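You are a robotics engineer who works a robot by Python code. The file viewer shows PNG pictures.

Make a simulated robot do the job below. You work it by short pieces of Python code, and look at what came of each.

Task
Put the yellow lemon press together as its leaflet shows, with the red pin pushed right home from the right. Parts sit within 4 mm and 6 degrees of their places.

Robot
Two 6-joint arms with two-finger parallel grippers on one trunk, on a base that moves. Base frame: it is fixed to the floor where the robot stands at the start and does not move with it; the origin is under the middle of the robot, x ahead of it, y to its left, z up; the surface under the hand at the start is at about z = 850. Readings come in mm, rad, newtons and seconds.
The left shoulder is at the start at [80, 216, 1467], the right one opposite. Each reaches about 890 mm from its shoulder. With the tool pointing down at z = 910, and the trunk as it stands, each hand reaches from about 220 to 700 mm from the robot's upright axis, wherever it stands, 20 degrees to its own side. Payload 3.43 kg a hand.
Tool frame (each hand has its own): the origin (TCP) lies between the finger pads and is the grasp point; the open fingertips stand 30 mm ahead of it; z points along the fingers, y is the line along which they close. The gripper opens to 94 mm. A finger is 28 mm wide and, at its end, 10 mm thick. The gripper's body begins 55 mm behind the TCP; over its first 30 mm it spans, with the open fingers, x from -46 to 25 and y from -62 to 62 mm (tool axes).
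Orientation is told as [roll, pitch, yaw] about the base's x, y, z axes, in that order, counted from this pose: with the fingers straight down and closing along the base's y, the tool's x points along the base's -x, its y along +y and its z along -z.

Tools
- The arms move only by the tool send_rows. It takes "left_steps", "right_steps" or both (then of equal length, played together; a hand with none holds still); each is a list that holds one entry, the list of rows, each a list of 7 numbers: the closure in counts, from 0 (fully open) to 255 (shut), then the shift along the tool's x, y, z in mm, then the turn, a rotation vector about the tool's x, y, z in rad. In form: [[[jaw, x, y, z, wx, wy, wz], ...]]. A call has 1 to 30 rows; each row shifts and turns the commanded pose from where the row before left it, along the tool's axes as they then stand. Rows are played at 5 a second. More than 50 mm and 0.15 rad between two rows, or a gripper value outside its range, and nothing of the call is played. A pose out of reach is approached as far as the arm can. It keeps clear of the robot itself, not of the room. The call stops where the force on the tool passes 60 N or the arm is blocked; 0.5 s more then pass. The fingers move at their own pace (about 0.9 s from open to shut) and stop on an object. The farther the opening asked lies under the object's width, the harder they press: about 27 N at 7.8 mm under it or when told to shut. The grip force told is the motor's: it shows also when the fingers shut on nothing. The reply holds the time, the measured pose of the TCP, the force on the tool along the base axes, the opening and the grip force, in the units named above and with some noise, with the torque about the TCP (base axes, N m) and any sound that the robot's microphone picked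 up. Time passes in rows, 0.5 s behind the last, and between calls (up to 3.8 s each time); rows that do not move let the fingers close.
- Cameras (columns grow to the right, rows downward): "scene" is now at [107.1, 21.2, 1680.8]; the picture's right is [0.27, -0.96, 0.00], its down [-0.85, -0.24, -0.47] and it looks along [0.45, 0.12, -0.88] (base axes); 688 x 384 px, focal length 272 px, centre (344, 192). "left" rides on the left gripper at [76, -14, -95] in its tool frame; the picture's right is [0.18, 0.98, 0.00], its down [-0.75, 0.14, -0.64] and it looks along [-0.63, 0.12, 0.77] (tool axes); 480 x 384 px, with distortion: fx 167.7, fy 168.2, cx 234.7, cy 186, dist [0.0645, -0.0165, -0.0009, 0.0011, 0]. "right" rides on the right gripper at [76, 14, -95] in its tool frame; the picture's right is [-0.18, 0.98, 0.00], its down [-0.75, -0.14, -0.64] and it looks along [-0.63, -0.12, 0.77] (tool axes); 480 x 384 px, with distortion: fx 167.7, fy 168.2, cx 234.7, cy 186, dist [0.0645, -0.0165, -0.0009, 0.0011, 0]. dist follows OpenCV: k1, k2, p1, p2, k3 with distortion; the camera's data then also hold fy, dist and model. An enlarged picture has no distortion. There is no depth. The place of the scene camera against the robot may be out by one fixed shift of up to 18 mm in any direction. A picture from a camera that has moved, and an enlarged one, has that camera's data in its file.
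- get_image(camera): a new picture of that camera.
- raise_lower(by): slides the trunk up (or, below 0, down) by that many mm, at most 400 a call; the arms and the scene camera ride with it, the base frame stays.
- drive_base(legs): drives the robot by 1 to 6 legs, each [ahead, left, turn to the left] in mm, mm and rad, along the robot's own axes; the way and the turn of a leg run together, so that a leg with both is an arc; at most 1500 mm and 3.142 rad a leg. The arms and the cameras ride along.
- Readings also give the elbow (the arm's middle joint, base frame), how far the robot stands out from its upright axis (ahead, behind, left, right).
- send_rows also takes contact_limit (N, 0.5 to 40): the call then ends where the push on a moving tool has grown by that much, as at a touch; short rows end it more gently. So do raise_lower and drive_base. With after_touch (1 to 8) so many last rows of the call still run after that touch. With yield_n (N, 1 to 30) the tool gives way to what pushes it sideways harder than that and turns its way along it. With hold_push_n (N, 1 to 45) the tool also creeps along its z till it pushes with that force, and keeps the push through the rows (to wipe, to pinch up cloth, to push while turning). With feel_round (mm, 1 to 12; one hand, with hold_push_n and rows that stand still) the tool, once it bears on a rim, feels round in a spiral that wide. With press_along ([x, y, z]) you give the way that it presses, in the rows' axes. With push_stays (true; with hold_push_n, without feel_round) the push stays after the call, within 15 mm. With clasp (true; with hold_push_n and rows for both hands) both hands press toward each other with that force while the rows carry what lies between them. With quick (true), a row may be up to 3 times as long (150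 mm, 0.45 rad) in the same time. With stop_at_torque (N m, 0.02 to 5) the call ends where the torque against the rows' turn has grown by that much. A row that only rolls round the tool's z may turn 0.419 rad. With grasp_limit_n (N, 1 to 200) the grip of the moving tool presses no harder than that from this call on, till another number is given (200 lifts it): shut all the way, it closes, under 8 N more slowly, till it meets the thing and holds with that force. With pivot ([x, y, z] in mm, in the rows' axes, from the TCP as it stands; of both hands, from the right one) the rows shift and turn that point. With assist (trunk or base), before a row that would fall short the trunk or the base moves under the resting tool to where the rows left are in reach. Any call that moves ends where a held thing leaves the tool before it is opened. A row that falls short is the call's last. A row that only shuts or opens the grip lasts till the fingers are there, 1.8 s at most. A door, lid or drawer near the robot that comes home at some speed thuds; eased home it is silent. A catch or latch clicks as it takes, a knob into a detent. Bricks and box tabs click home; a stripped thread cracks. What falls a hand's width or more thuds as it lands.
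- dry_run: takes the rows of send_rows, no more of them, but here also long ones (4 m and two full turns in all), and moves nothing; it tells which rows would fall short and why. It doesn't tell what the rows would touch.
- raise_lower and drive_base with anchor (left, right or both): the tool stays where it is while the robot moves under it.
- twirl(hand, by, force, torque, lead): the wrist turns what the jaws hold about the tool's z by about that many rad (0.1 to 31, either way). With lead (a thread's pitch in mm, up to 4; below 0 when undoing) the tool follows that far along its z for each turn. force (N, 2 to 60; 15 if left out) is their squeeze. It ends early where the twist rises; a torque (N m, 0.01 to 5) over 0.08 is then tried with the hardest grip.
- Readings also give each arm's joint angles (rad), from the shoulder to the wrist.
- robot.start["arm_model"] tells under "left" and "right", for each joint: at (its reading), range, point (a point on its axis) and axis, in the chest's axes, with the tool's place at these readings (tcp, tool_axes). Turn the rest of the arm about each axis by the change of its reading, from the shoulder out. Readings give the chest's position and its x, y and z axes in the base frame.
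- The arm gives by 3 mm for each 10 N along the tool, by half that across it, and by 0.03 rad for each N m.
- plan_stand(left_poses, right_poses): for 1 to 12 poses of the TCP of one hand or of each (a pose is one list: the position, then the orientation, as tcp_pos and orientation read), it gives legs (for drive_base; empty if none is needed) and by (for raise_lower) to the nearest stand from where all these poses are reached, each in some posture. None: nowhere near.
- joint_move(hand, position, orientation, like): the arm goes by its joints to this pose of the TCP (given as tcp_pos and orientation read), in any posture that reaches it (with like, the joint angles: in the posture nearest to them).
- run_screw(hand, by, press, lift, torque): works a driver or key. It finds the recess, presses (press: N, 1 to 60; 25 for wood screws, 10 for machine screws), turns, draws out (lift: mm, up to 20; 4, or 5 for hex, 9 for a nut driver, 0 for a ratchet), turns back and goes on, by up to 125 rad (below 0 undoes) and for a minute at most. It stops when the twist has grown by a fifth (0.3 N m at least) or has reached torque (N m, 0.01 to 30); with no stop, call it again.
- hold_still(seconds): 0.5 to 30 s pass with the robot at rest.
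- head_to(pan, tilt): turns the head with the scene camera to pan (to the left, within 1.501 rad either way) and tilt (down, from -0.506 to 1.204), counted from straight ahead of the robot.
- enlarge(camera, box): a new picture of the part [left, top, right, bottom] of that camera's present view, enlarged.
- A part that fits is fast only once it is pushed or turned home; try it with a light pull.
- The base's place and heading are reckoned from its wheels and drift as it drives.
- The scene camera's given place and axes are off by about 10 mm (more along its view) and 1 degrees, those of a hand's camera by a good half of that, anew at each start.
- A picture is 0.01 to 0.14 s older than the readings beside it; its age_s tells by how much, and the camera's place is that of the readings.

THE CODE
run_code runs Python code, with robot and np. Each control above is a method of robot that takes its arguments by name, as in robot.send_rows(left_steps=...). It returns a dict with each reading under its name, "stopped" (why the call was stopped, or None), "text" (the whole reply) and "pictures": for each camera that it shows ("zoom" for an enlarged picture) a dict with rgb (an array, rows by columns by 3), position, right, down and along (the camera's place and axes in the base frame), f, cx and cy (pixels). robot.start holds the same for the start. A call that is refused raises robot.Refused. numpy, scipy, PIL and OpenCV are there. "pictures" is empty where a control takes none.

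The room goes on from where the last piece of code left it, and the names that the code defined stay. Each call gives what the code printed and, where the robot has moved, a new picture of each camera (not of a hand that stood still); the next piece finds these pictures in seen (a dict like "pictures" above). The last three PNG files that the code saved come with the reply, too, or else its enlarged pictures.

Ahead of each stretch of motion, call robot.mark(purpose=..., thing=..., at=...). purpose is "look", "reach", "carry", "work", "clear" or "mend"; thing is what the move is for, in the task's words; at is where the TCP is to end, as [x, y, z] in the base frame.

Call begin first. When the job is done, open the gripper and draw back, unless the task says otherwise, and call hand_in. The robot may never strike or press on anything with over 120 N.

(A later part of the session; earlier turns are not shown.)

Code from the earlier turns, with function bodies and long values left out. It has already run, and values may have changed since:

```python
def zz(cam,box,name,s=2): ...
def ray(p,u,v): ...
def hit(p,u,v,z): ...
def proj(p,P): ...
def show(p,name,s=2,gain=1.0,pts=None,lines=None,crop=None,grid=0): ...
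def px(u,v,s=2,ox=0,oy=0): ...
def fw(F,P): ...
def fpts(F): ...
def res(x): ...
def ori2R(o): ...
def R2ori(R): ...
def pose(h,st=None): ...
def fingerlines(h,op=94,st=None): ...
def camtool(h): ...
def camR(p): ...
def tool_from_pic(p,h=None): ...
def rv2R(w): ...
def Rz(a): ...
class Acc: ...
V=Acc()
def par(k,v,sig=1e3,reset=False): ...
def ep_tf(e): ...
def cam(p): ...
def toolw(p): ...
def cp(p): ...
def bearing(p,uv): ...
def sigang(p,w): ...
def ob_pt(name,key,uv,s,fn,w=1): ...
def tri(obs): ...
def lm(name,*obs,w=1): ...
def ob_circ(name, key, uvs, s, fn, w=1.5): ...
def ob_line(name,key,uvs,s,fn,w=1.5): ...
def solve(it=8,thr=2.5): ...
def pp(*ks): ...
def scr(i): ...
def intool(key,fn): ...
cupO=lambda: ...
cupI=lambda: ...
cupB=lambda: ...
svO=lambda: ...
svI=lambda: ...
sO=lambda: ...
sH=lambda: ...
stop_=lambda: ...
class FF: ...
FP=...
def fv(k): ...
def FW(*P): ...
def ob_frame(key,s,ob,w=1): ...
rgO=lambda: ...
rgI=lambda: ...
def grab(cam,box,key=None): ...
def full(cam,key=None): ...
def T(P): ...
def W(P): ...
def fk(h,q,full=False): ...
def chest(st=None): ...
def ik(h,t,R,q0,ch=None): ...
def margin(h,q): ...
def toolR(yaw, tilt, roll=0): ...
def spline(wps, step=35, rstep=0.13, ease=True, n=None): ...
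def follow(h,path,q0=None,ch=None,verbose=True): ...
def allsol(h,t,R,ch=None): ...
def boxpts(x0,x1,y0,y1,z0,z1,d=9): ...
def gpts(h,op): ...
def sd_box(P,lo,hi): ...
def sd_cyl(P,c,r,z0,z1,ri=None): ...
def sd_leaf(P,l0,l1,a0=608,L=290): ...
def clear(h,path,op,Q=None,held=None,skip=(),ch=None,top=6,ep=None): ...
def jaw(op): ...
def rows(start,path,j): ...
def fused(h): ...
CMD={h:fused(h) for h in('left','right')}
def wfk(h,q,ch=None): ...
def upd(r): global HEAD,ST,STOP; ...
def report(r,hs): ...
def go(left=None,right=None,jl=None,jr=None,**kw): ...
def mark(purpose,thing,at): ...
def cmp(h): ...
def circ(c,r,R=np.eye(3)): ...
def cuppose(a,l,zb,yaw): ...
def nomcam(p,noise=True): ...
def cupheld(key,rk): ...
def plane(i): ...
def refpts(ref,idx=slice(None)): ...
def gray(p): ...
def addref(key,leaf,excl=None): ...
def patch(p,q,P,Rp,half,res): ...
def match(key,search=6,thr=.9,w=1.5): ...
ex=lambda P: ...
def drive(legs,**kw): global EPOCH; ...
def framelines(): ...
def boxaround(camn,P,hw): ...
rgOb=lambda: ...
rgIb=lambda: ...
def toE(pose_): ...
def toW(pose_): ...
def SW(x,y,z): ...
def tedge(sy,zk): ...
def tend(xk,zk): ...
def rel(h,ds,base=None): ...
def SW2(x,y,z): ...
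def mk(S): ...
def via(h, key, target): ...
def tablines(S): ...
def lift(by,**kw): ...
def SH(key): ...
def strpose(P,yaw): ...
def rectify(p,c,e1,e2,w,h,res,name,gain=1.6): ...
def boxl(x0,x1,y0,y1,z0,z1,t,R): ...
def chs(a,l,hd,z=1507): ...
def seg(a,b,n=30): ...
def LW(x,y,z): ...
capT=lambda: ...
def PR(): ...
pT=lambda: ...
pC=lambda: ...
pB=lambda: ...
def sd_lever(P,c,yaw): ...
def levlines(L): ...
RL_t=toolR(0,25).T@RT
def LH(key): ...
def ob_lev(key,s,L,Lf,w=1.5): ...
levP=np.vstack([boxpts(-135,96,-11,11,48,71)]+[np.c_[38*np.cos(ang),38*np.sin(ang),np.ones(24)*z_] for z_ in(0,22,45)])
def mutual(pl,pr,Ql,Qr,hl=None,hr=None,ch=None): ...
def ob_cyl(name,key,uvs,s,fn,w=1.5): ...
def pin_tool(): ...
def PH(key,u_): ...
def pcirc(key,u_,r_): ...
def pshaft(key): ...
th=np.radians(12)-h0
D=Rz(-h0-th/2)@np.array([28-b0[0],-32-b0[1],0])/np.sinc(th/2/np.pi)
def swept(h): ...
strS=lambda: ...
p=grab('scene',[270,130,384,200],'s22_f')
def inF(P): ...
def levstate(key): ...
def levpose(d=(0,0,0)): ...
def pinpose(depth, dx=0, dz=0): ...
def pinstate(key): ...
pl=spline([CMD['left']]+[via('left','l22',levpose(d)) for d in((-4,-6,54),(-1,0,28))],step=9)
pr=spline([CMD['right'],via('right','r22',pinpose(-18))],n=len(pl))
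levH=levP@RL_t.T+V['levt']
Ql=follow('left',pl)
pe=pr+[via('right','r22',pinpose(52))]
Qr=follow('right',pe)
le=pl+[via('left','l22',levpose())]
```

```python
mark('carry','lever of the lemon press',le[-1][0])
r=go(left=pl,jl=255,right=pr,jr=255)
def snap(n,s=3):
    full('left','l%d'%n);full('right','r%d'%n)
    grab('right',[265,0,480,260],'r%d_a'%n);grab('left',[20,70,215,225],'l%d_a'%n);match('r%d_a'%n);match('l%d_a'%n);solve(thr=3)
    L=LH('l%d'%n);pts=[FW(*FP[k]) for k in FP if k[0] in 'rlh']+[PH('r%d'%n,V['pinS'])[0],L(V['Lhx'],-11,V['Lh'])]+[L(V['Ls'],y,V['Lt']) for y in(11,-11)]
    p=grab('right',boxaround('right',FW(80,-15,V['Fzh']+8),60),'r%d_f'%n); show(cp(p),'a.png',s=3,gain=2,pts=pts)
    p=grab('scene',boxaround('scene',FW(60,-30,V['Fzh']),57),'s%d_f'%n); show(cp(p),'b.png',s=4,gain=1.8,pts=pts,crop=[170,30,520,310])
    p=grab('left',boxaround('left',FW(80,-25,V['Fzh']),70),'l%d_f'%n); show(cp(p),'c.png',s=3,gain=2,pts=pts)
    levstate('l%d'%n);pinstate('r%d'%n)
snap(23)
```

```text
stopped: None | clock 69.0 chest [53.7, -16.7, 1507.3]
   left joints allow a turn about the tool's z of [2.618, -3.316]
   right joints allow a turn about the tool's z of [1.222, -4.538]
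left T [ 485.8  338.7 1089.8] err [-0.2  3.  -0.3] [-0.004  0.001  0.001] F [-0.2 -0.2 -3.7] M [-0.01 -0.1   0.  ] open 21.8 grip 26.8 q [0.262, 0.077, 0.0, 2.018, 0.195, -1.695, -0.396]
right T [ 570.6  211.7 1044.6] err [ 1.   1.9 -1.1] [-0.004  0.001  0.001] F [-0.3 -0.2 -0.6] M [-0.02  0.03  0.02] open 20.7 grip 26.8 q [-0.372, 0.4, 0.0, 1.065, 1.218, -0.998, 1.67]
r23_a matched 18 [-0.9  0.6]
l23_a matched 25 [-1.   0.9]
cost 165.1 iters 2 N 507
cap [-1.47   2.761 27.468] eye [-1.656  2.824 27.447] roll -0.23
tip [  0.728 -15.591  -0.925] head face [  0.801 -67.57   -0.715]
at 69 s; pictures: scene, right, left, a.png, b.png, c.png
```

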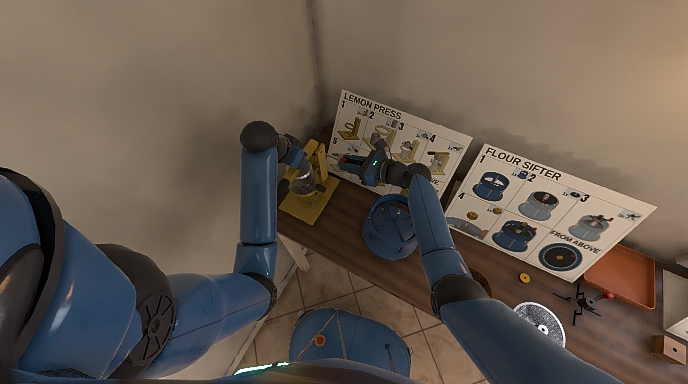

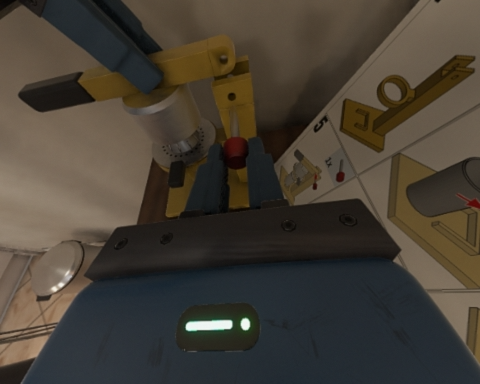

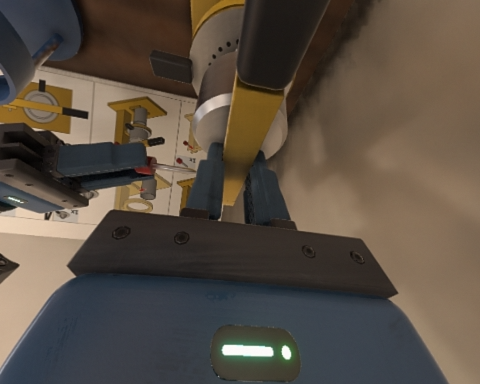

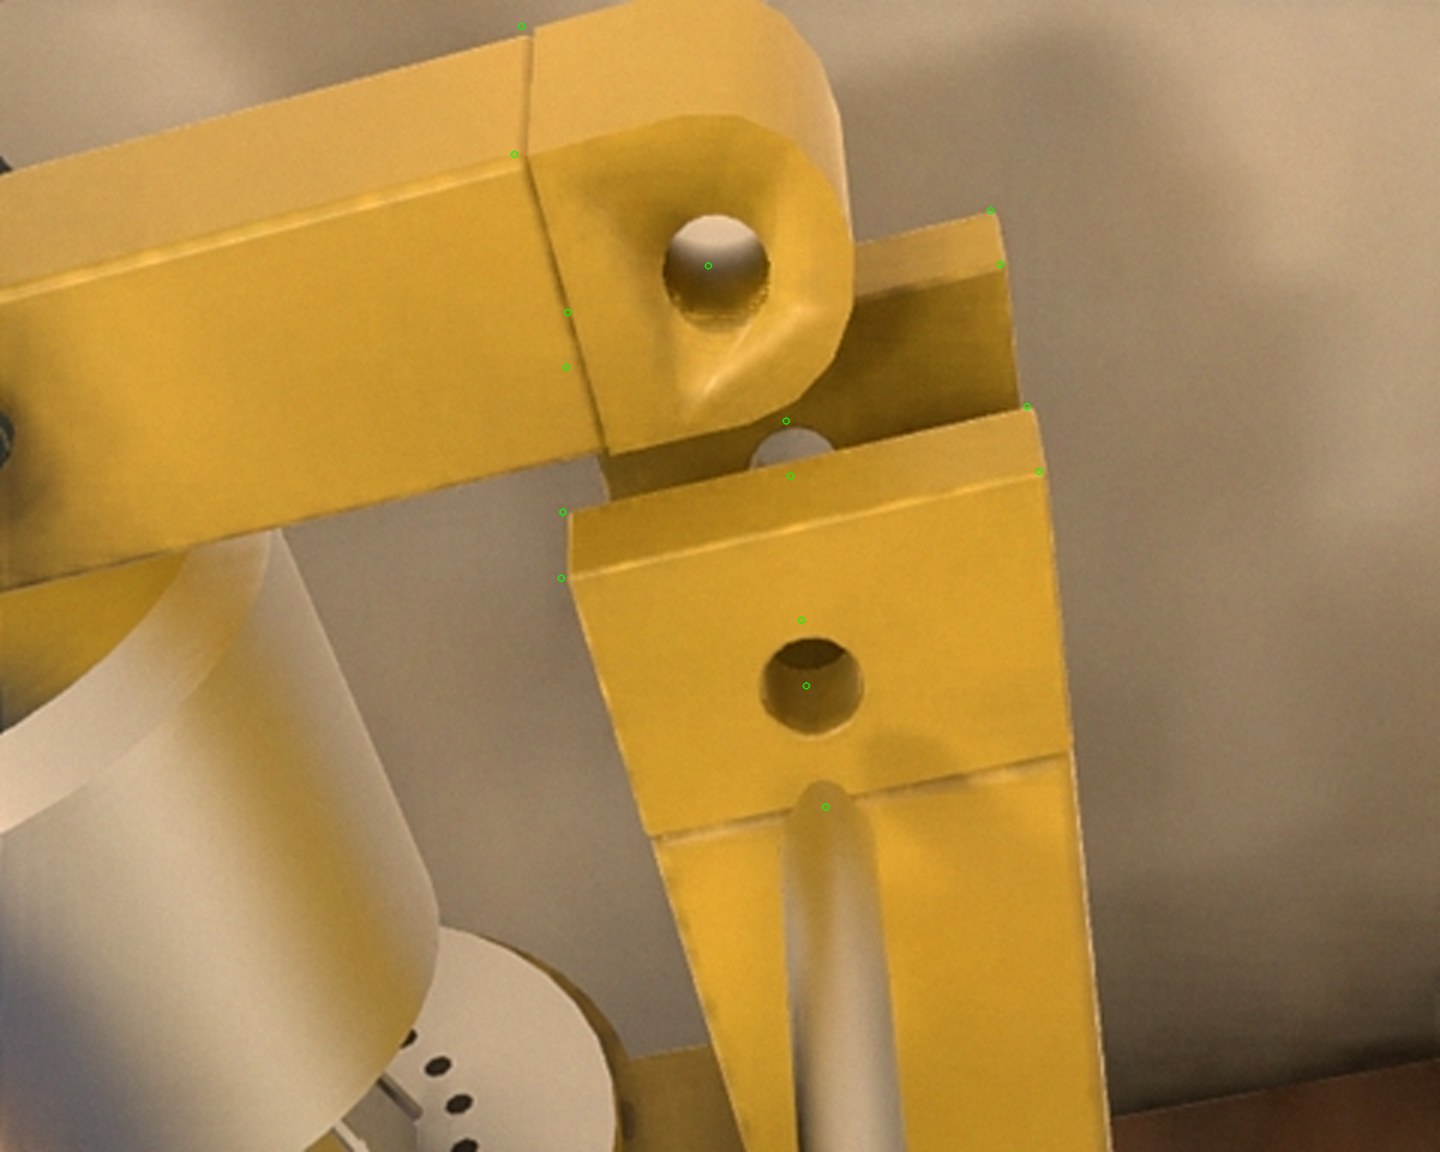

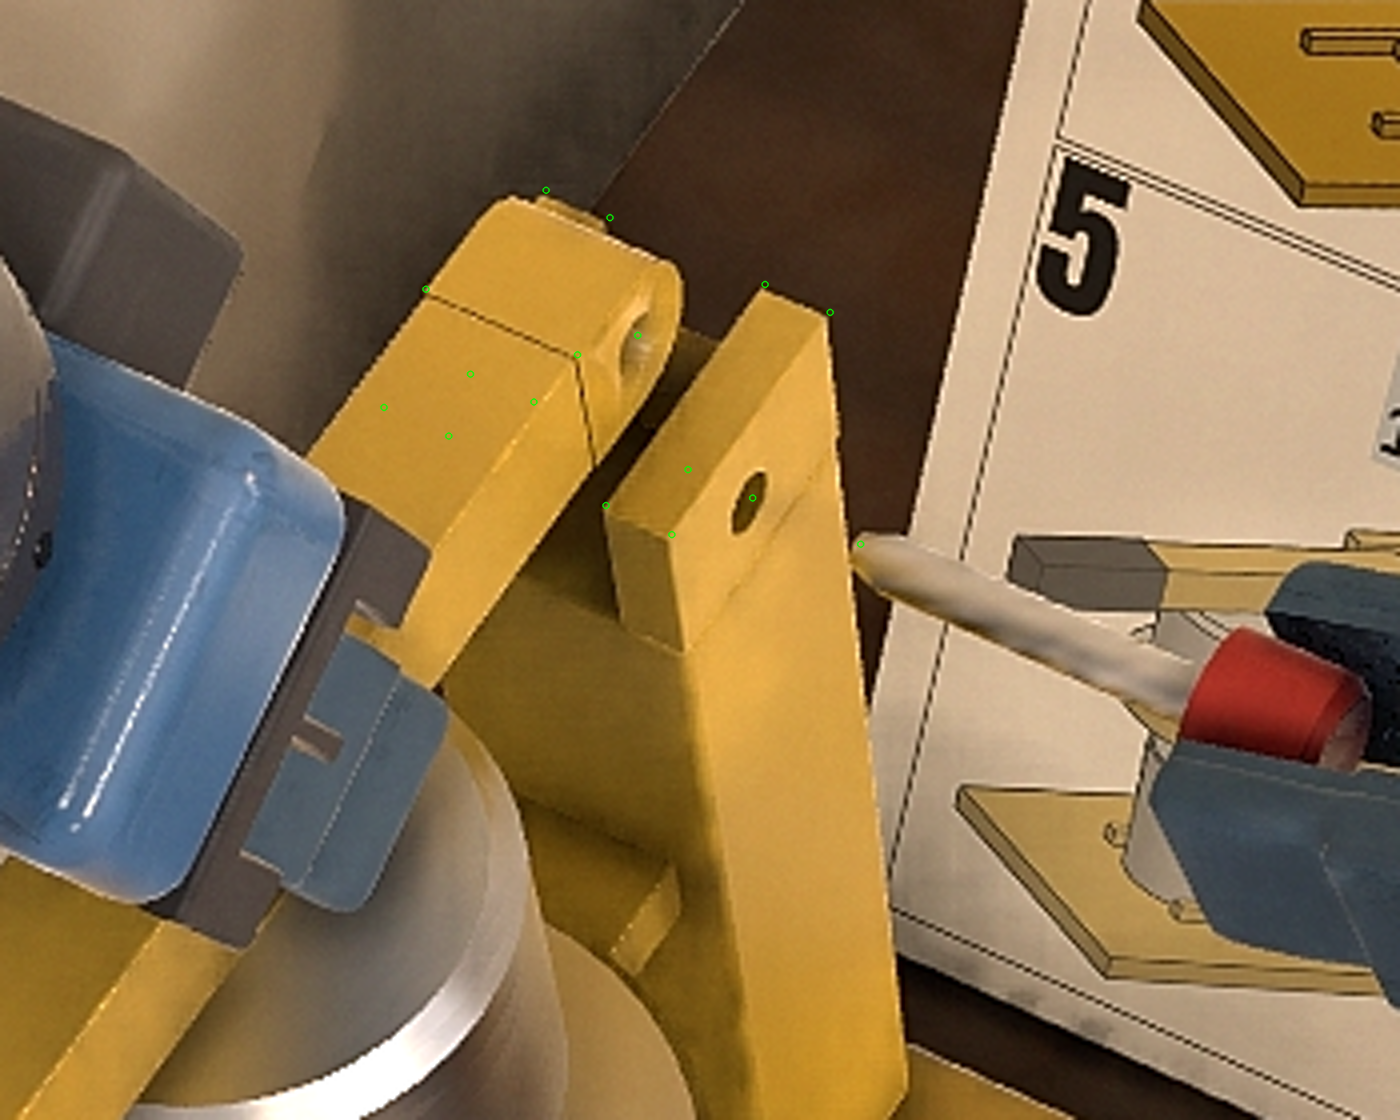

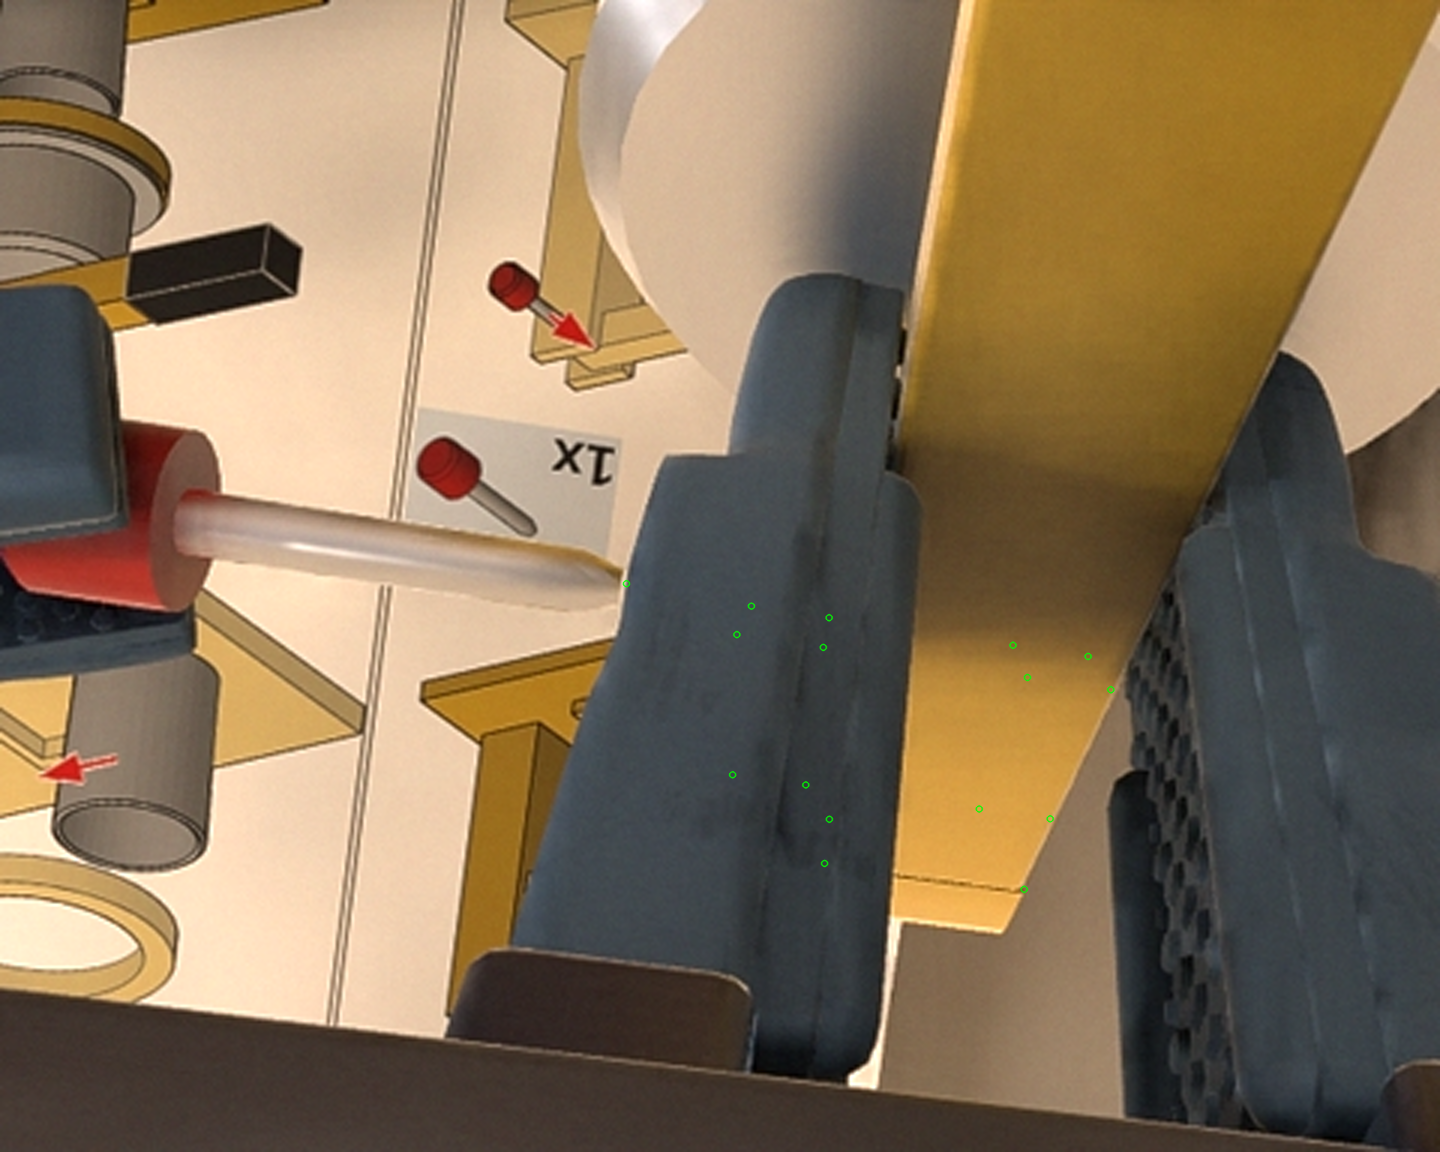

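```python
def sc(d): return {k:(v[0]+680,v[1]+120) for k,v in d.items()} if isinstance(d,dict) else [(v[0]+680,v[1]+120) for v in d]
ob_frame('r23_f',3,dict(lBL=(996,211),lBR=(1006,265),rFL=(567,513),rFR=(566,579),rBL=(1033,407),rBR=(1045,471),hRo=(812,687)))
ob_lev('r23_f',3,dict(sL=(533,28),sR=(526,154)),LH('l23'),w=1);ob_pt('eye','r23_f',(717,270),3,lambda:LH('l23')(V['Lhx'],-11,V['Lh']))
ob_frame('s23_f',4,sc(dict(rFL=(604,508),rFR=(671,539),rBL=(763,288),rBR=(828,316),hRo=(750,502),lBL=(544,195))),w=.7)
ob_lev('s23_f',4,sc(dict(sL=(423,291),sR=(575,359))),LH('l23'),w=.7)
ob_pt('ptip','s23_f',sc([(858,548)])[0],4,lambda:PH('r23',V['pinS'])[0])
ob_cyl('sh','l23_f',[(250,497),(530,543),(250,563),(530,607)],3,pshaft('r23'),w=1)
solve();levstate('l23');pinstate('r23')
```

```text
cost 167.5 iters 4 N 513
  big tip3@l0_f [0.7 2.9]
cap [-1.289  2.936 27.195] eye [-1.496  3.002 27.18 ] roll -0.28
tip [  0.337 -15.949  -0.189] head face [  0.412 -67.941  -0.218]
at 69 s; pictures: none, as the robot has not moved
```

```python
g=via('left','l23',levpose((-.3,0,25.5)))
r=go(left=spline([CMD['left'],g],n=2),jl=255)
snap(24)
```

```text
stopped: None | clock 69.9 chest [53.8, -16.9, 1507.3]
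   left joints allow a turn about the tool's z of [2.618, -3.316]
left T [ 487.3  333.9 1089.1] err [0.1 1.3 0.7] [-0.001  0.004  0.001] F [ 0.1 -0.2 -3.5] M [-0.   -0.1   0.05] open 21.8 grip 27.0 q [0.246, 0.075, 0.0, 2.018, 0.182, -1.689, -0.387]
r24_a matched 18 [-0.7  0.5]
l24_a matched 22 [-2.   1.8]
cost 169.7 iters 4 N 525
cap [ 0.591 -1.189 26.62 ] eye [ 0.389 -1.112 26.334] roll 0.17
tip [  0.506 -15.865  -0.408] head face [  0.573 -67.848  -0.446]
at 70 s; pictures: scene, left, a.png, b.png, c.png
```

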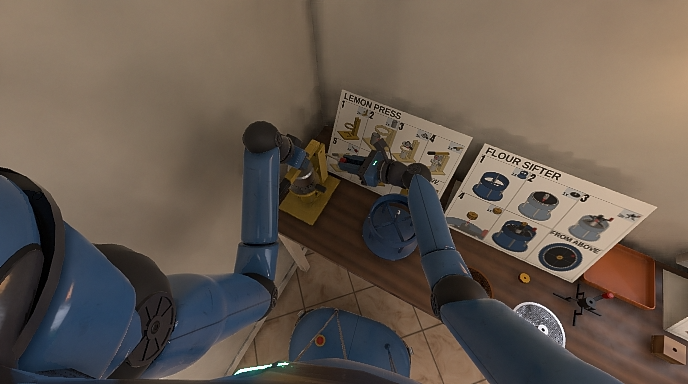

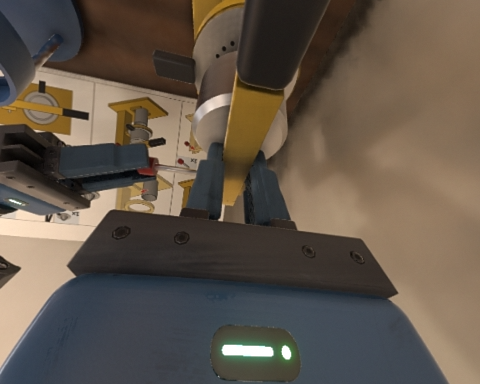

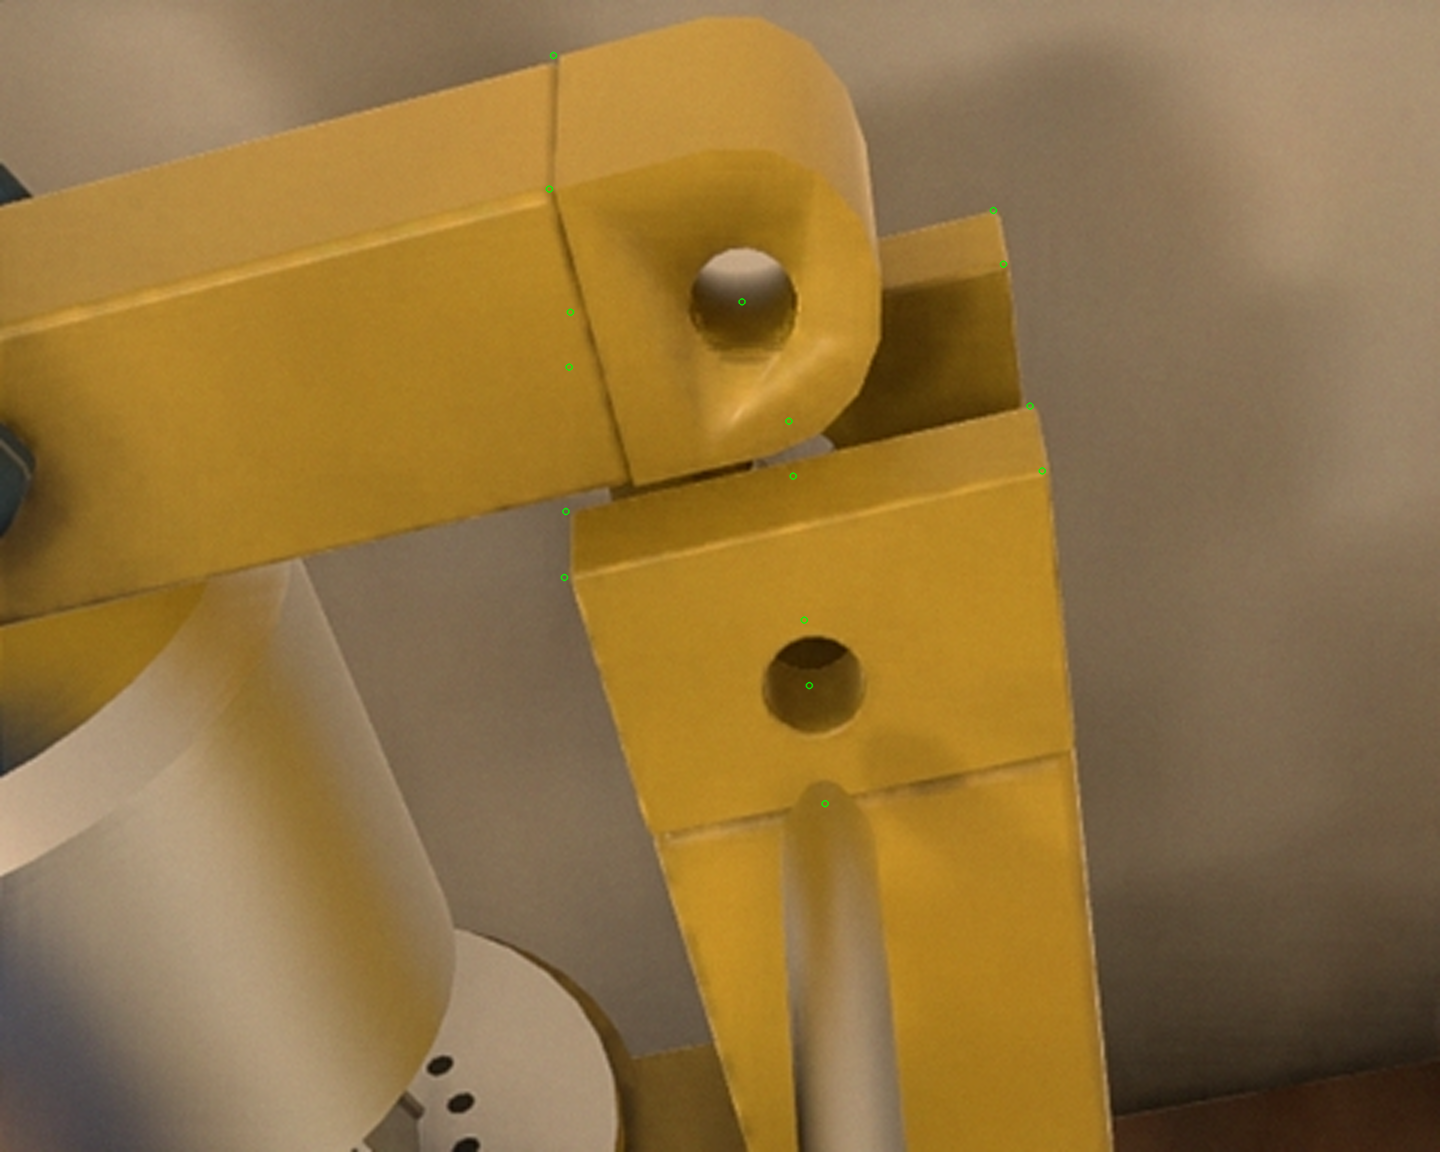

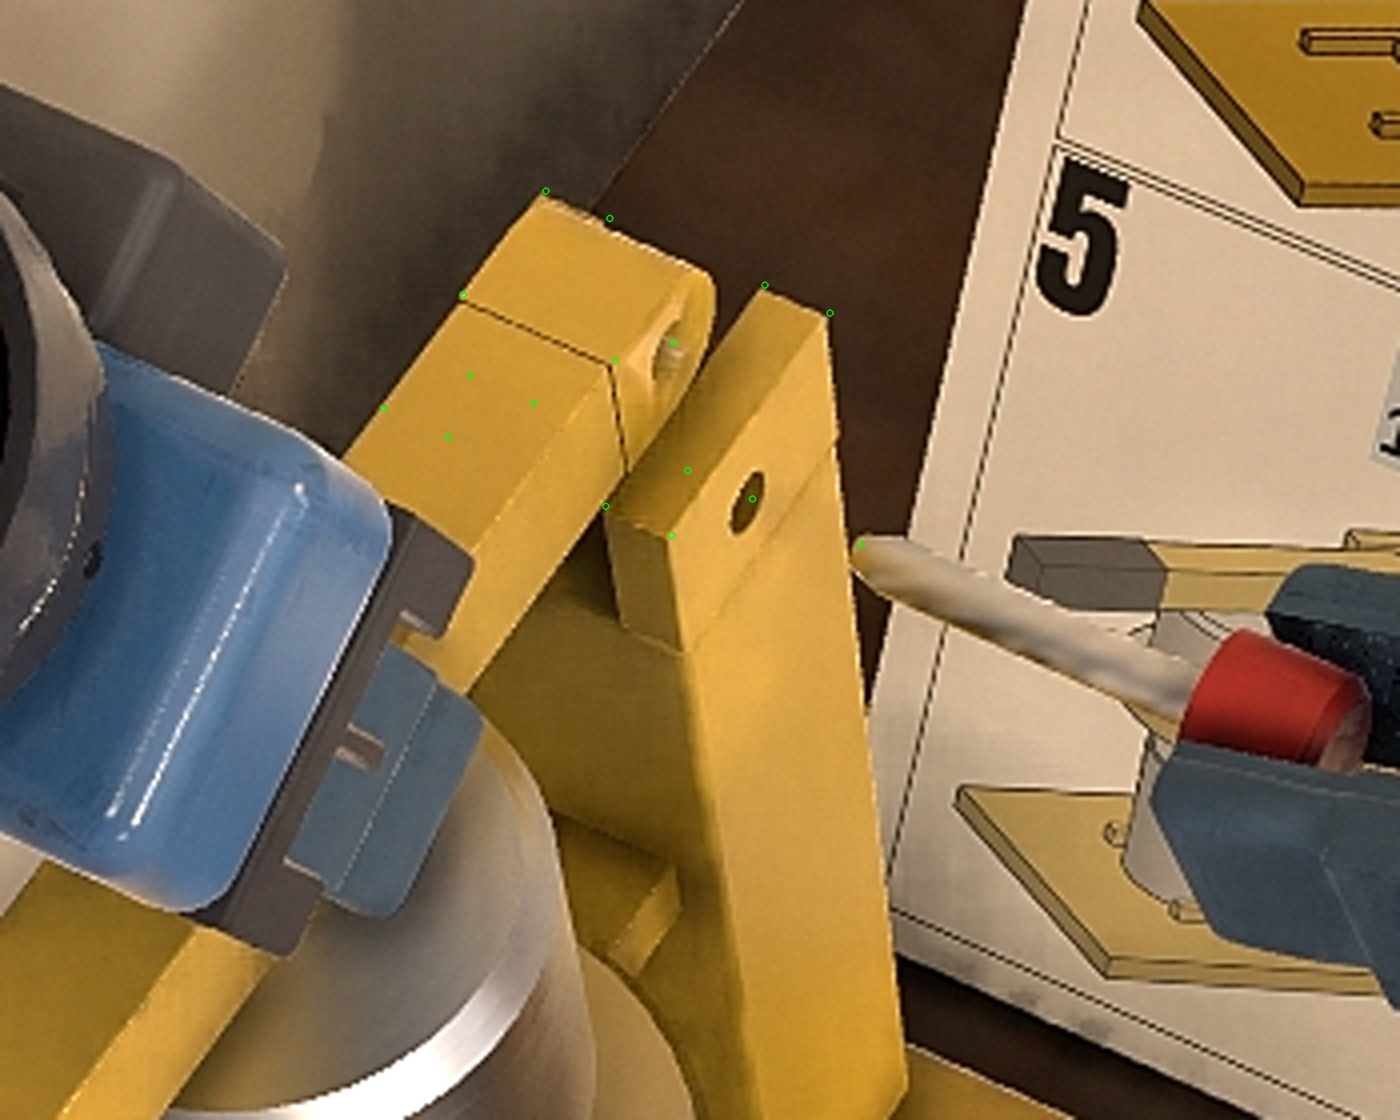

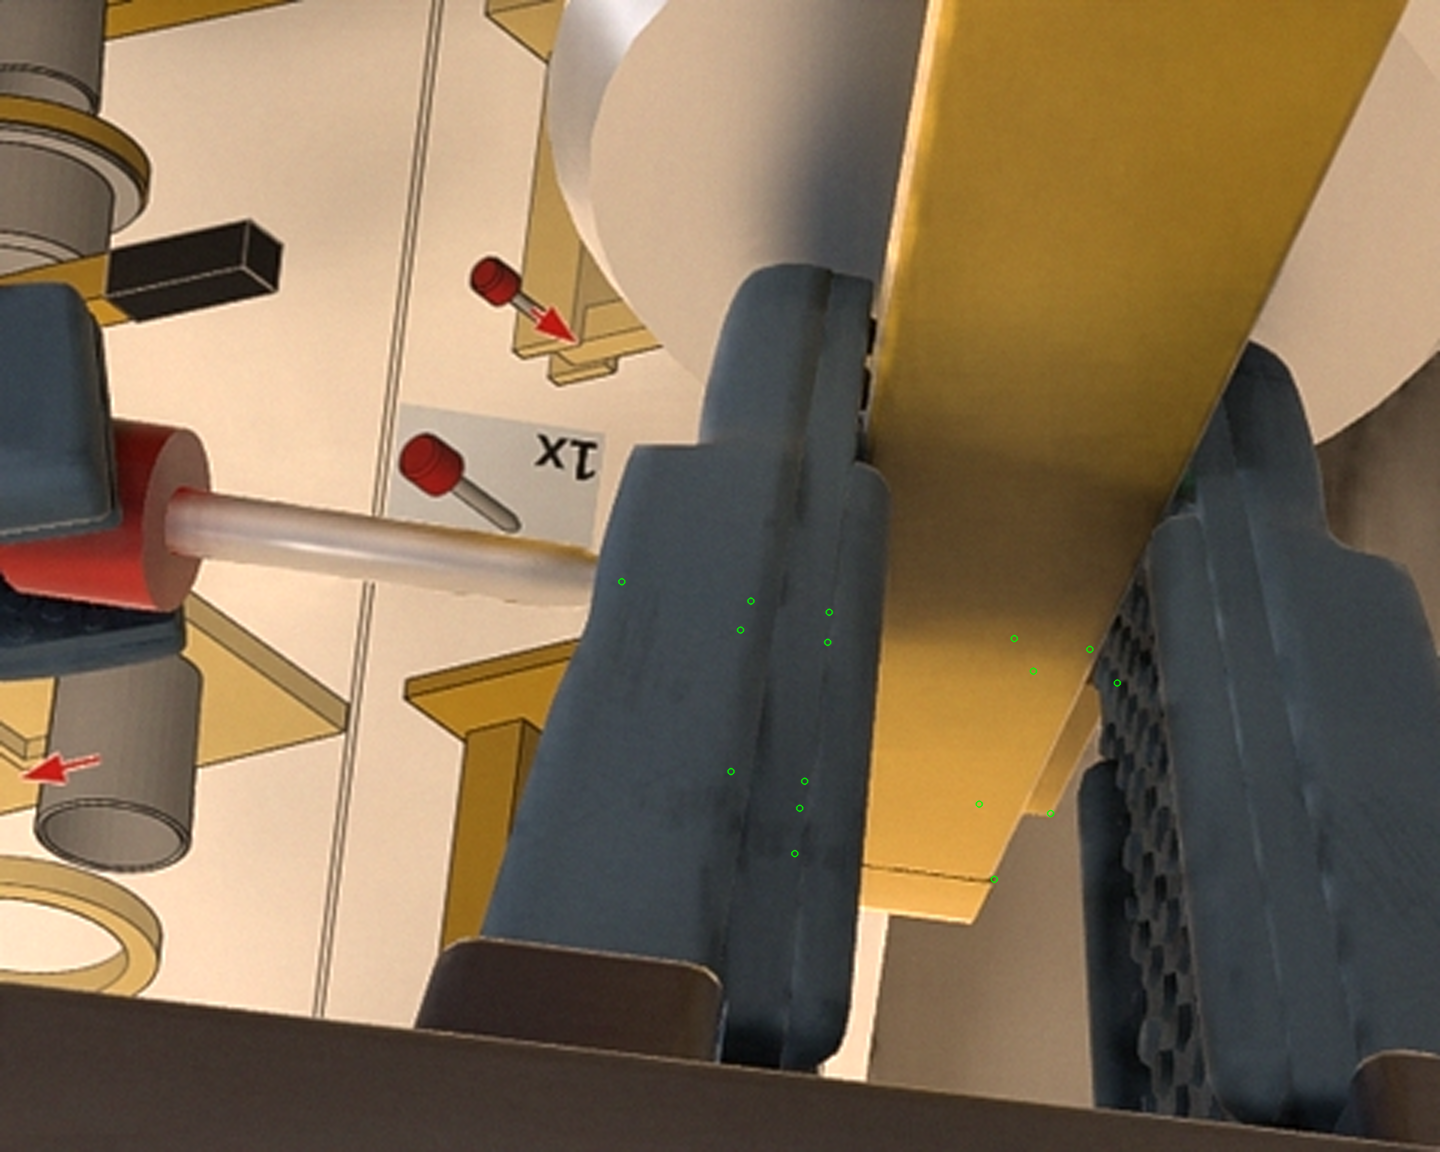

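```python
ob_frame('r24_f',3,dict(lBL=(998,211),rFL=(570,512),rFR=(569,578),rBL=(1035,406),rBR=(1047,470),hRo=(814,686)))
ob_lev('r24_f',3,dict(sL=(558,57),sR=(553,190)),LH('l24'),w=1);ob_pt('eye','r24_f',(744,304),3,lambda:LH('l24')(V['Lhx'],-11,V['Lh']))
ob_frame('s24_f',4,sc(dict(rFL=(603,508),rFR=(670,539),rBL=(762,288),rBR=(827,316),hRo=(748,502))),w=.7)
ob_lev('s24_f',4,sc(dict(sL=(459,298),sR=(610,366))),LH('l24'),w=.7);ob_frame('l24_f',3,dict(lBL=(1053,817)))
solve(thr=3);levstate('l24')
e=inF(LH('l24')(V['Lhx'],0,V['Lh']))-[V['Fxh'],0,V['Fzh']];dx,dy=-.4-e[0],-e[1]*.9
path=rel('left',[[dx,dy,-.5],[dx,dy,-1.5],[dx,dy,-2.5],[dx,dy,-3.5],[dx,dy,-5],[dx,dy,-7.5],[dx,dy,-11],[dx,dy,-15],[dx,dy,-19],[dx,dy,-22],[dx,dy,-24],[dx,dy,-25.3],[dx,dy,-26.3]])
r=go(left=path,jl=255,contact_limit=3)
snap(25)
```

```text
cost 174.5 iters 4 N 531
cap [ 0.432 -1.248 26.504] eye [ 0.213 -1.112 26.247] roll 0.13
stopped: None | clock 72.6 chest [53.6, -16.9, 1507.4]
   left joints allow a turn about the tool's z of [2.443, -3.316]
left T [ 485.9  335.4 1063.2] err [-0.6  1.8  1. ] [-0.001  0.005  0.002] F [ 0.5  0.4 -3.4] M [-0.03  0.04  0.1 ] open 21.8 grip 26.8 q [0.248, 0.049, 0.0, 1.963, 0.182, -1.611, -0.403]
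r25_a matched 17 [-0.5  0.5]
l25_a matched 18 [-1.6  1.8]
cost 178.9 iters 2 N 543
cap [-0.776 -0.432  0.812] eye [-0.992 -0.226  0.516] roll 0.12
tip [  0.347 -15.779  -0.295] head face [  0.396 -67.741  -0.331]
at 73 s; pictures: scene, left, a.png, b.png, c.png
```

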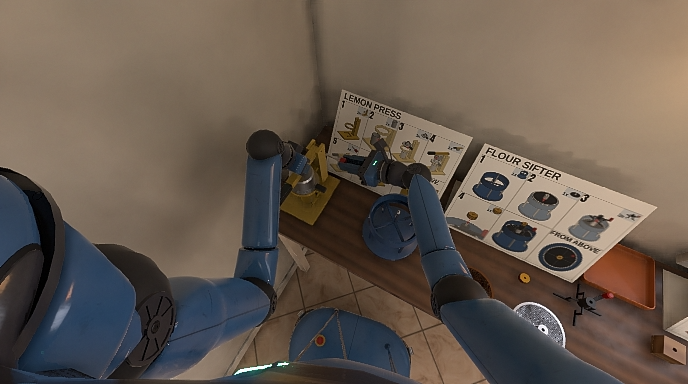

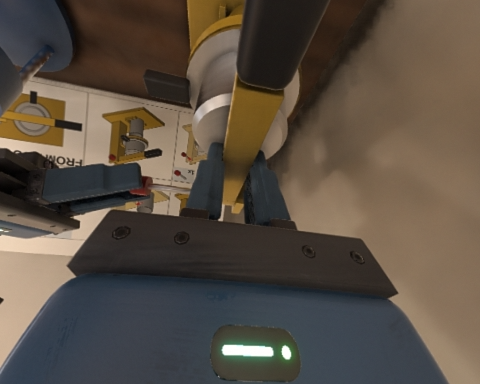

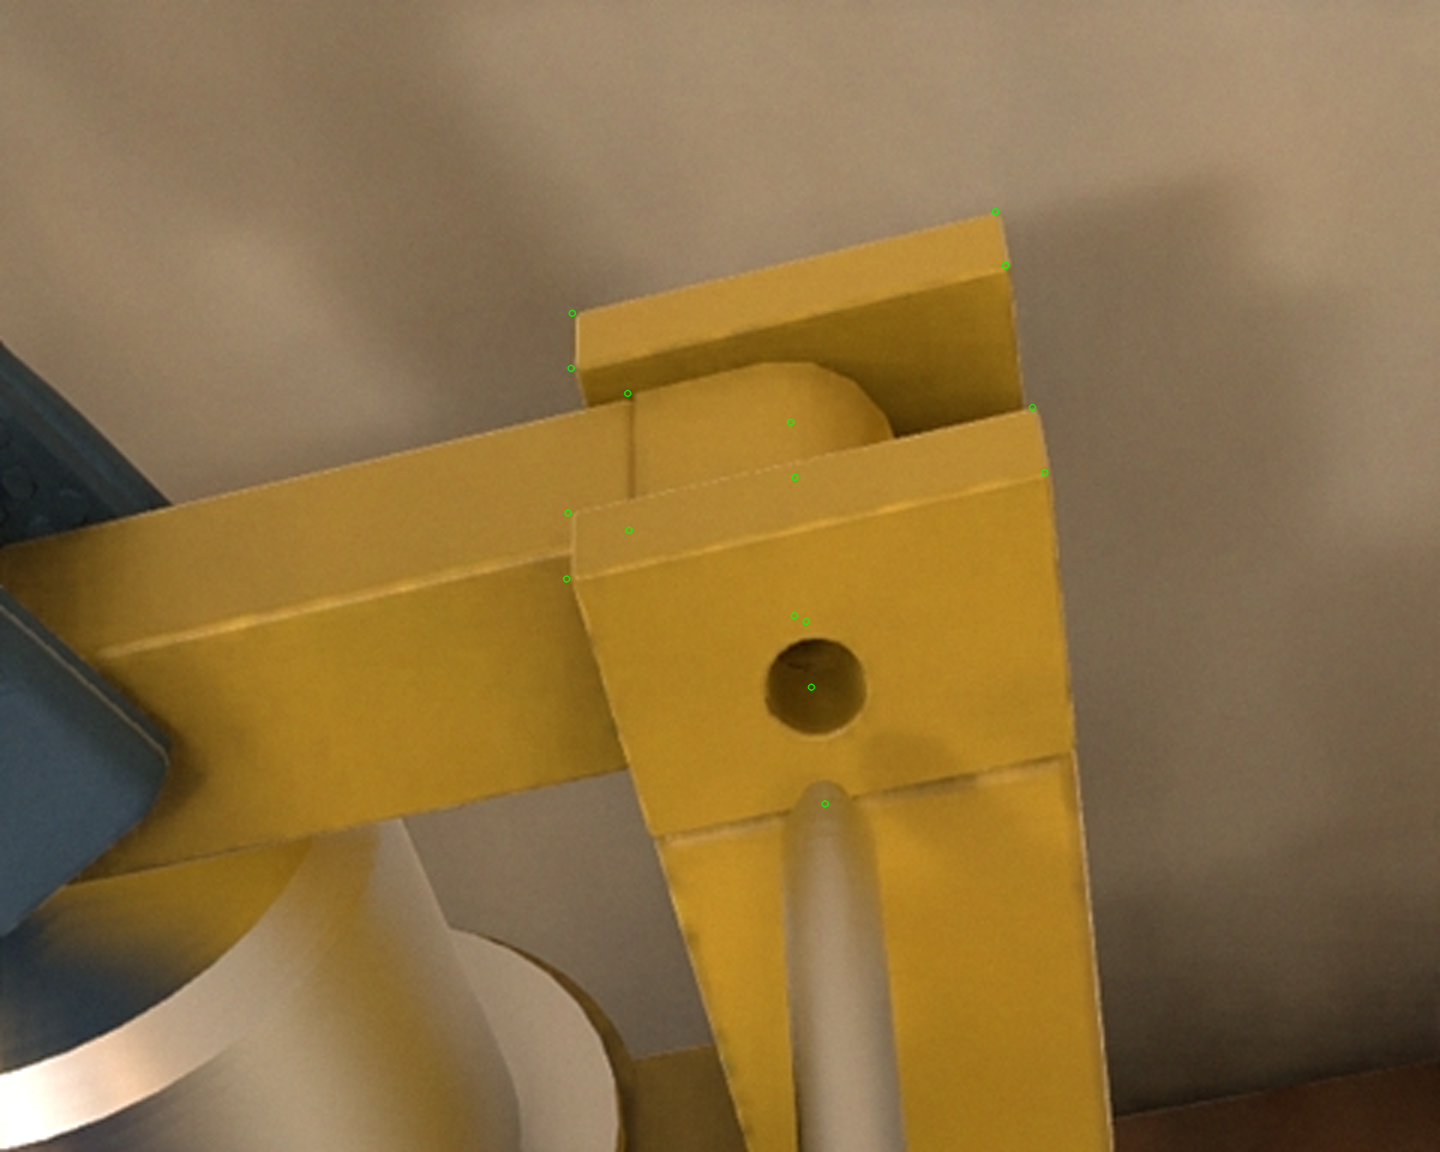

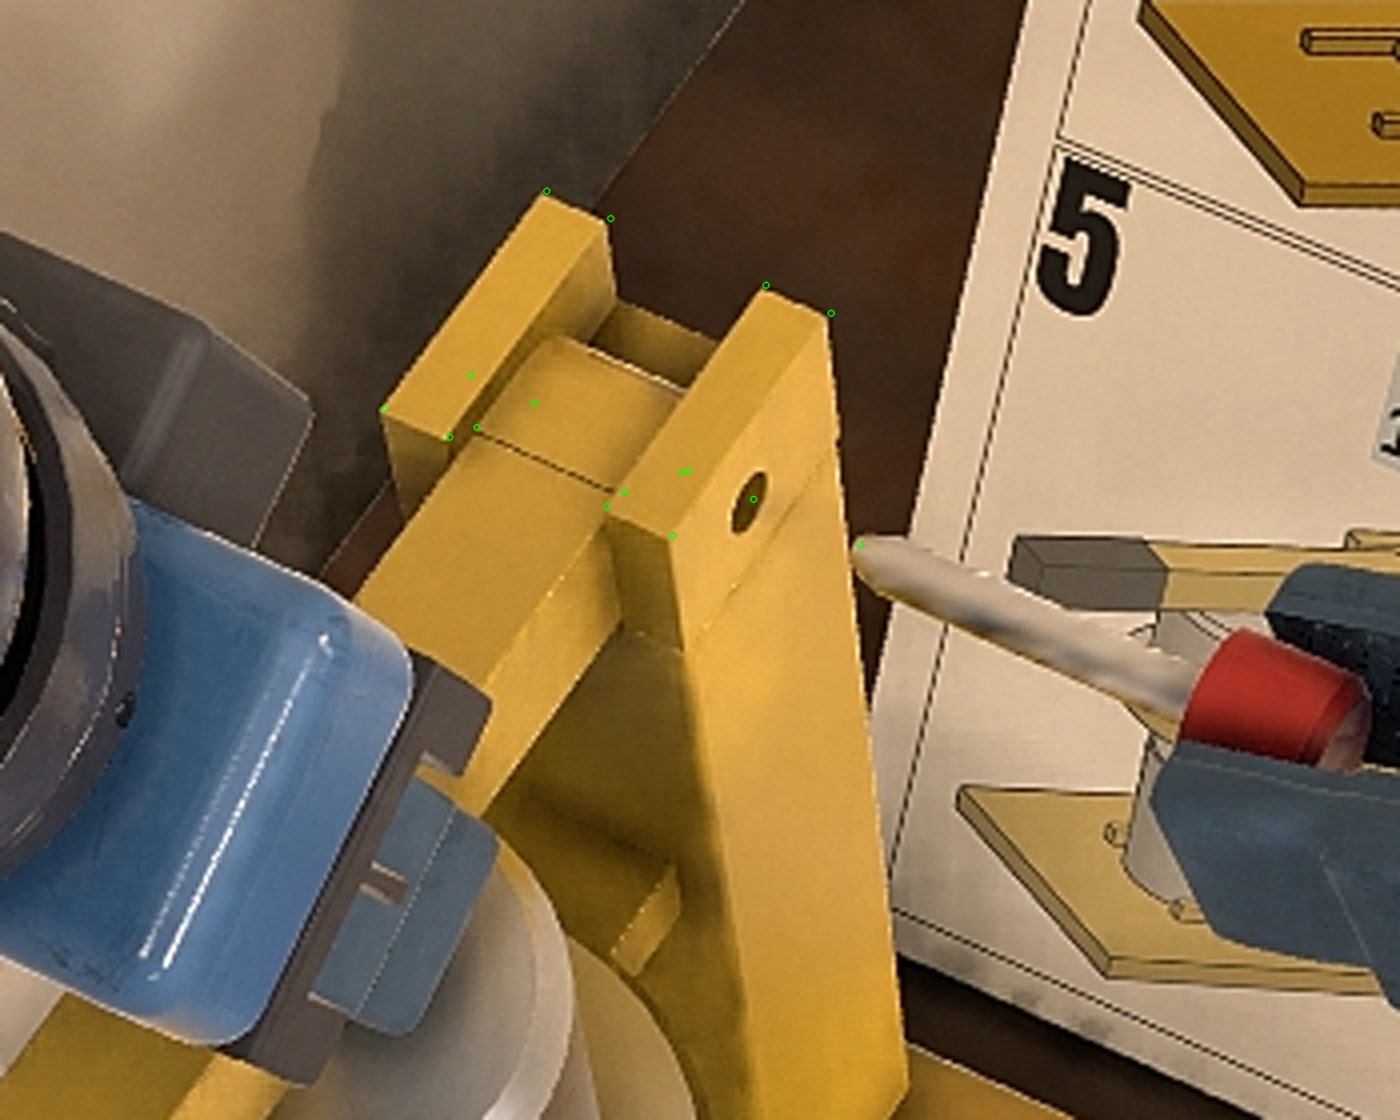

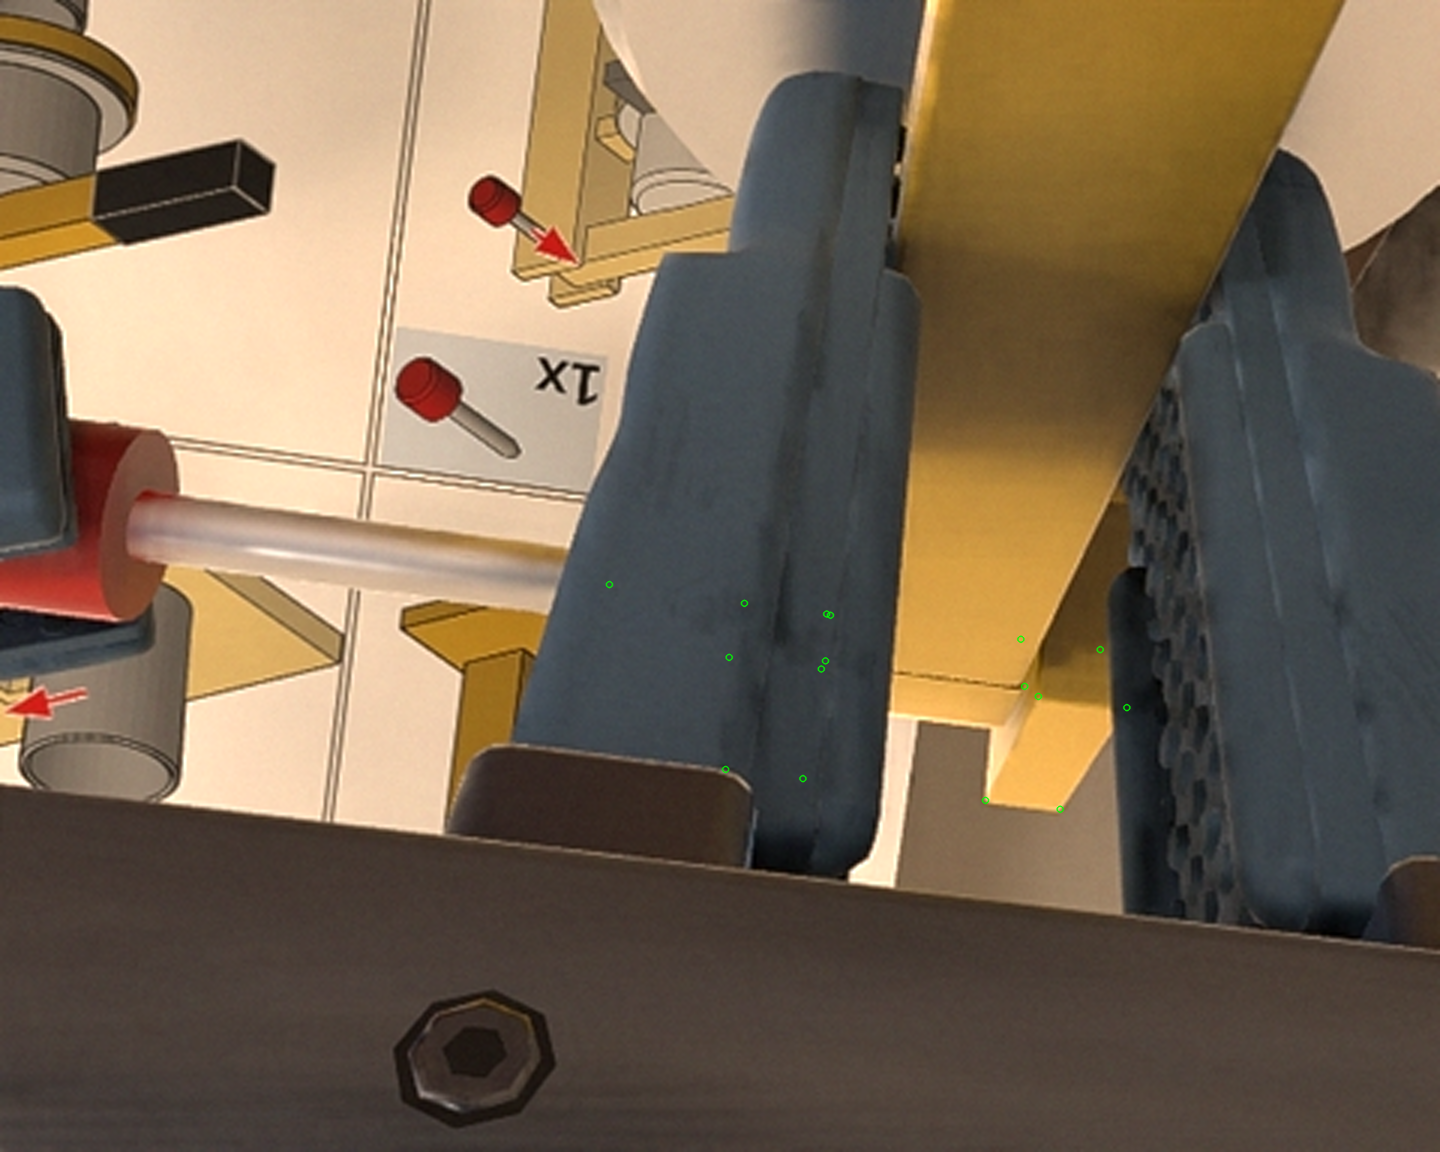

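```python
r=go(left=rel('left',[[.7,0,-.9]]*3),jl=255);print(T(r['left_mean force']),T(r['right_mean force']))
snap(26)
```

```text
stopped: None | clock 73.3 chest [52.7, -17.0, 1507.8]
   left_mean force [-0.84, -0.65, 0.28]
   right_mean force [0.01, 0.65, -0.48]
   left joints allow a turn about the tool's z of [2.443, -3.316]
left T [ 486.8  335.6 1063. ] err [-0.4  2.   1.8] [-0.002  0.009  0.002] F [-0.9 -1.1 -0.7] M [-0.03  0.13  0.02] open 21.8 grip 26.7 q [0.248, 0.054, 0.0, 1.957, 0.182, -1.614, -0.403]
[-1.054 -0.131  0.28 ] [ 0.34   0.554 -0.48 ]
r26_a matched 18 [-0.   2.1]
l26_a matched 17 [-0.6 -0.1]
cost 180.1 iters 2 N 561
cap [0.255 0.068 0.865] eye [0.043 0.186 0.21 ] roll 0.04
tip [  0.087 -16.255  -0.25 ] head face [  0.172 -68.218  -0.358]
at 73 s; pictures: scene, a.png, b.png, c.png
```

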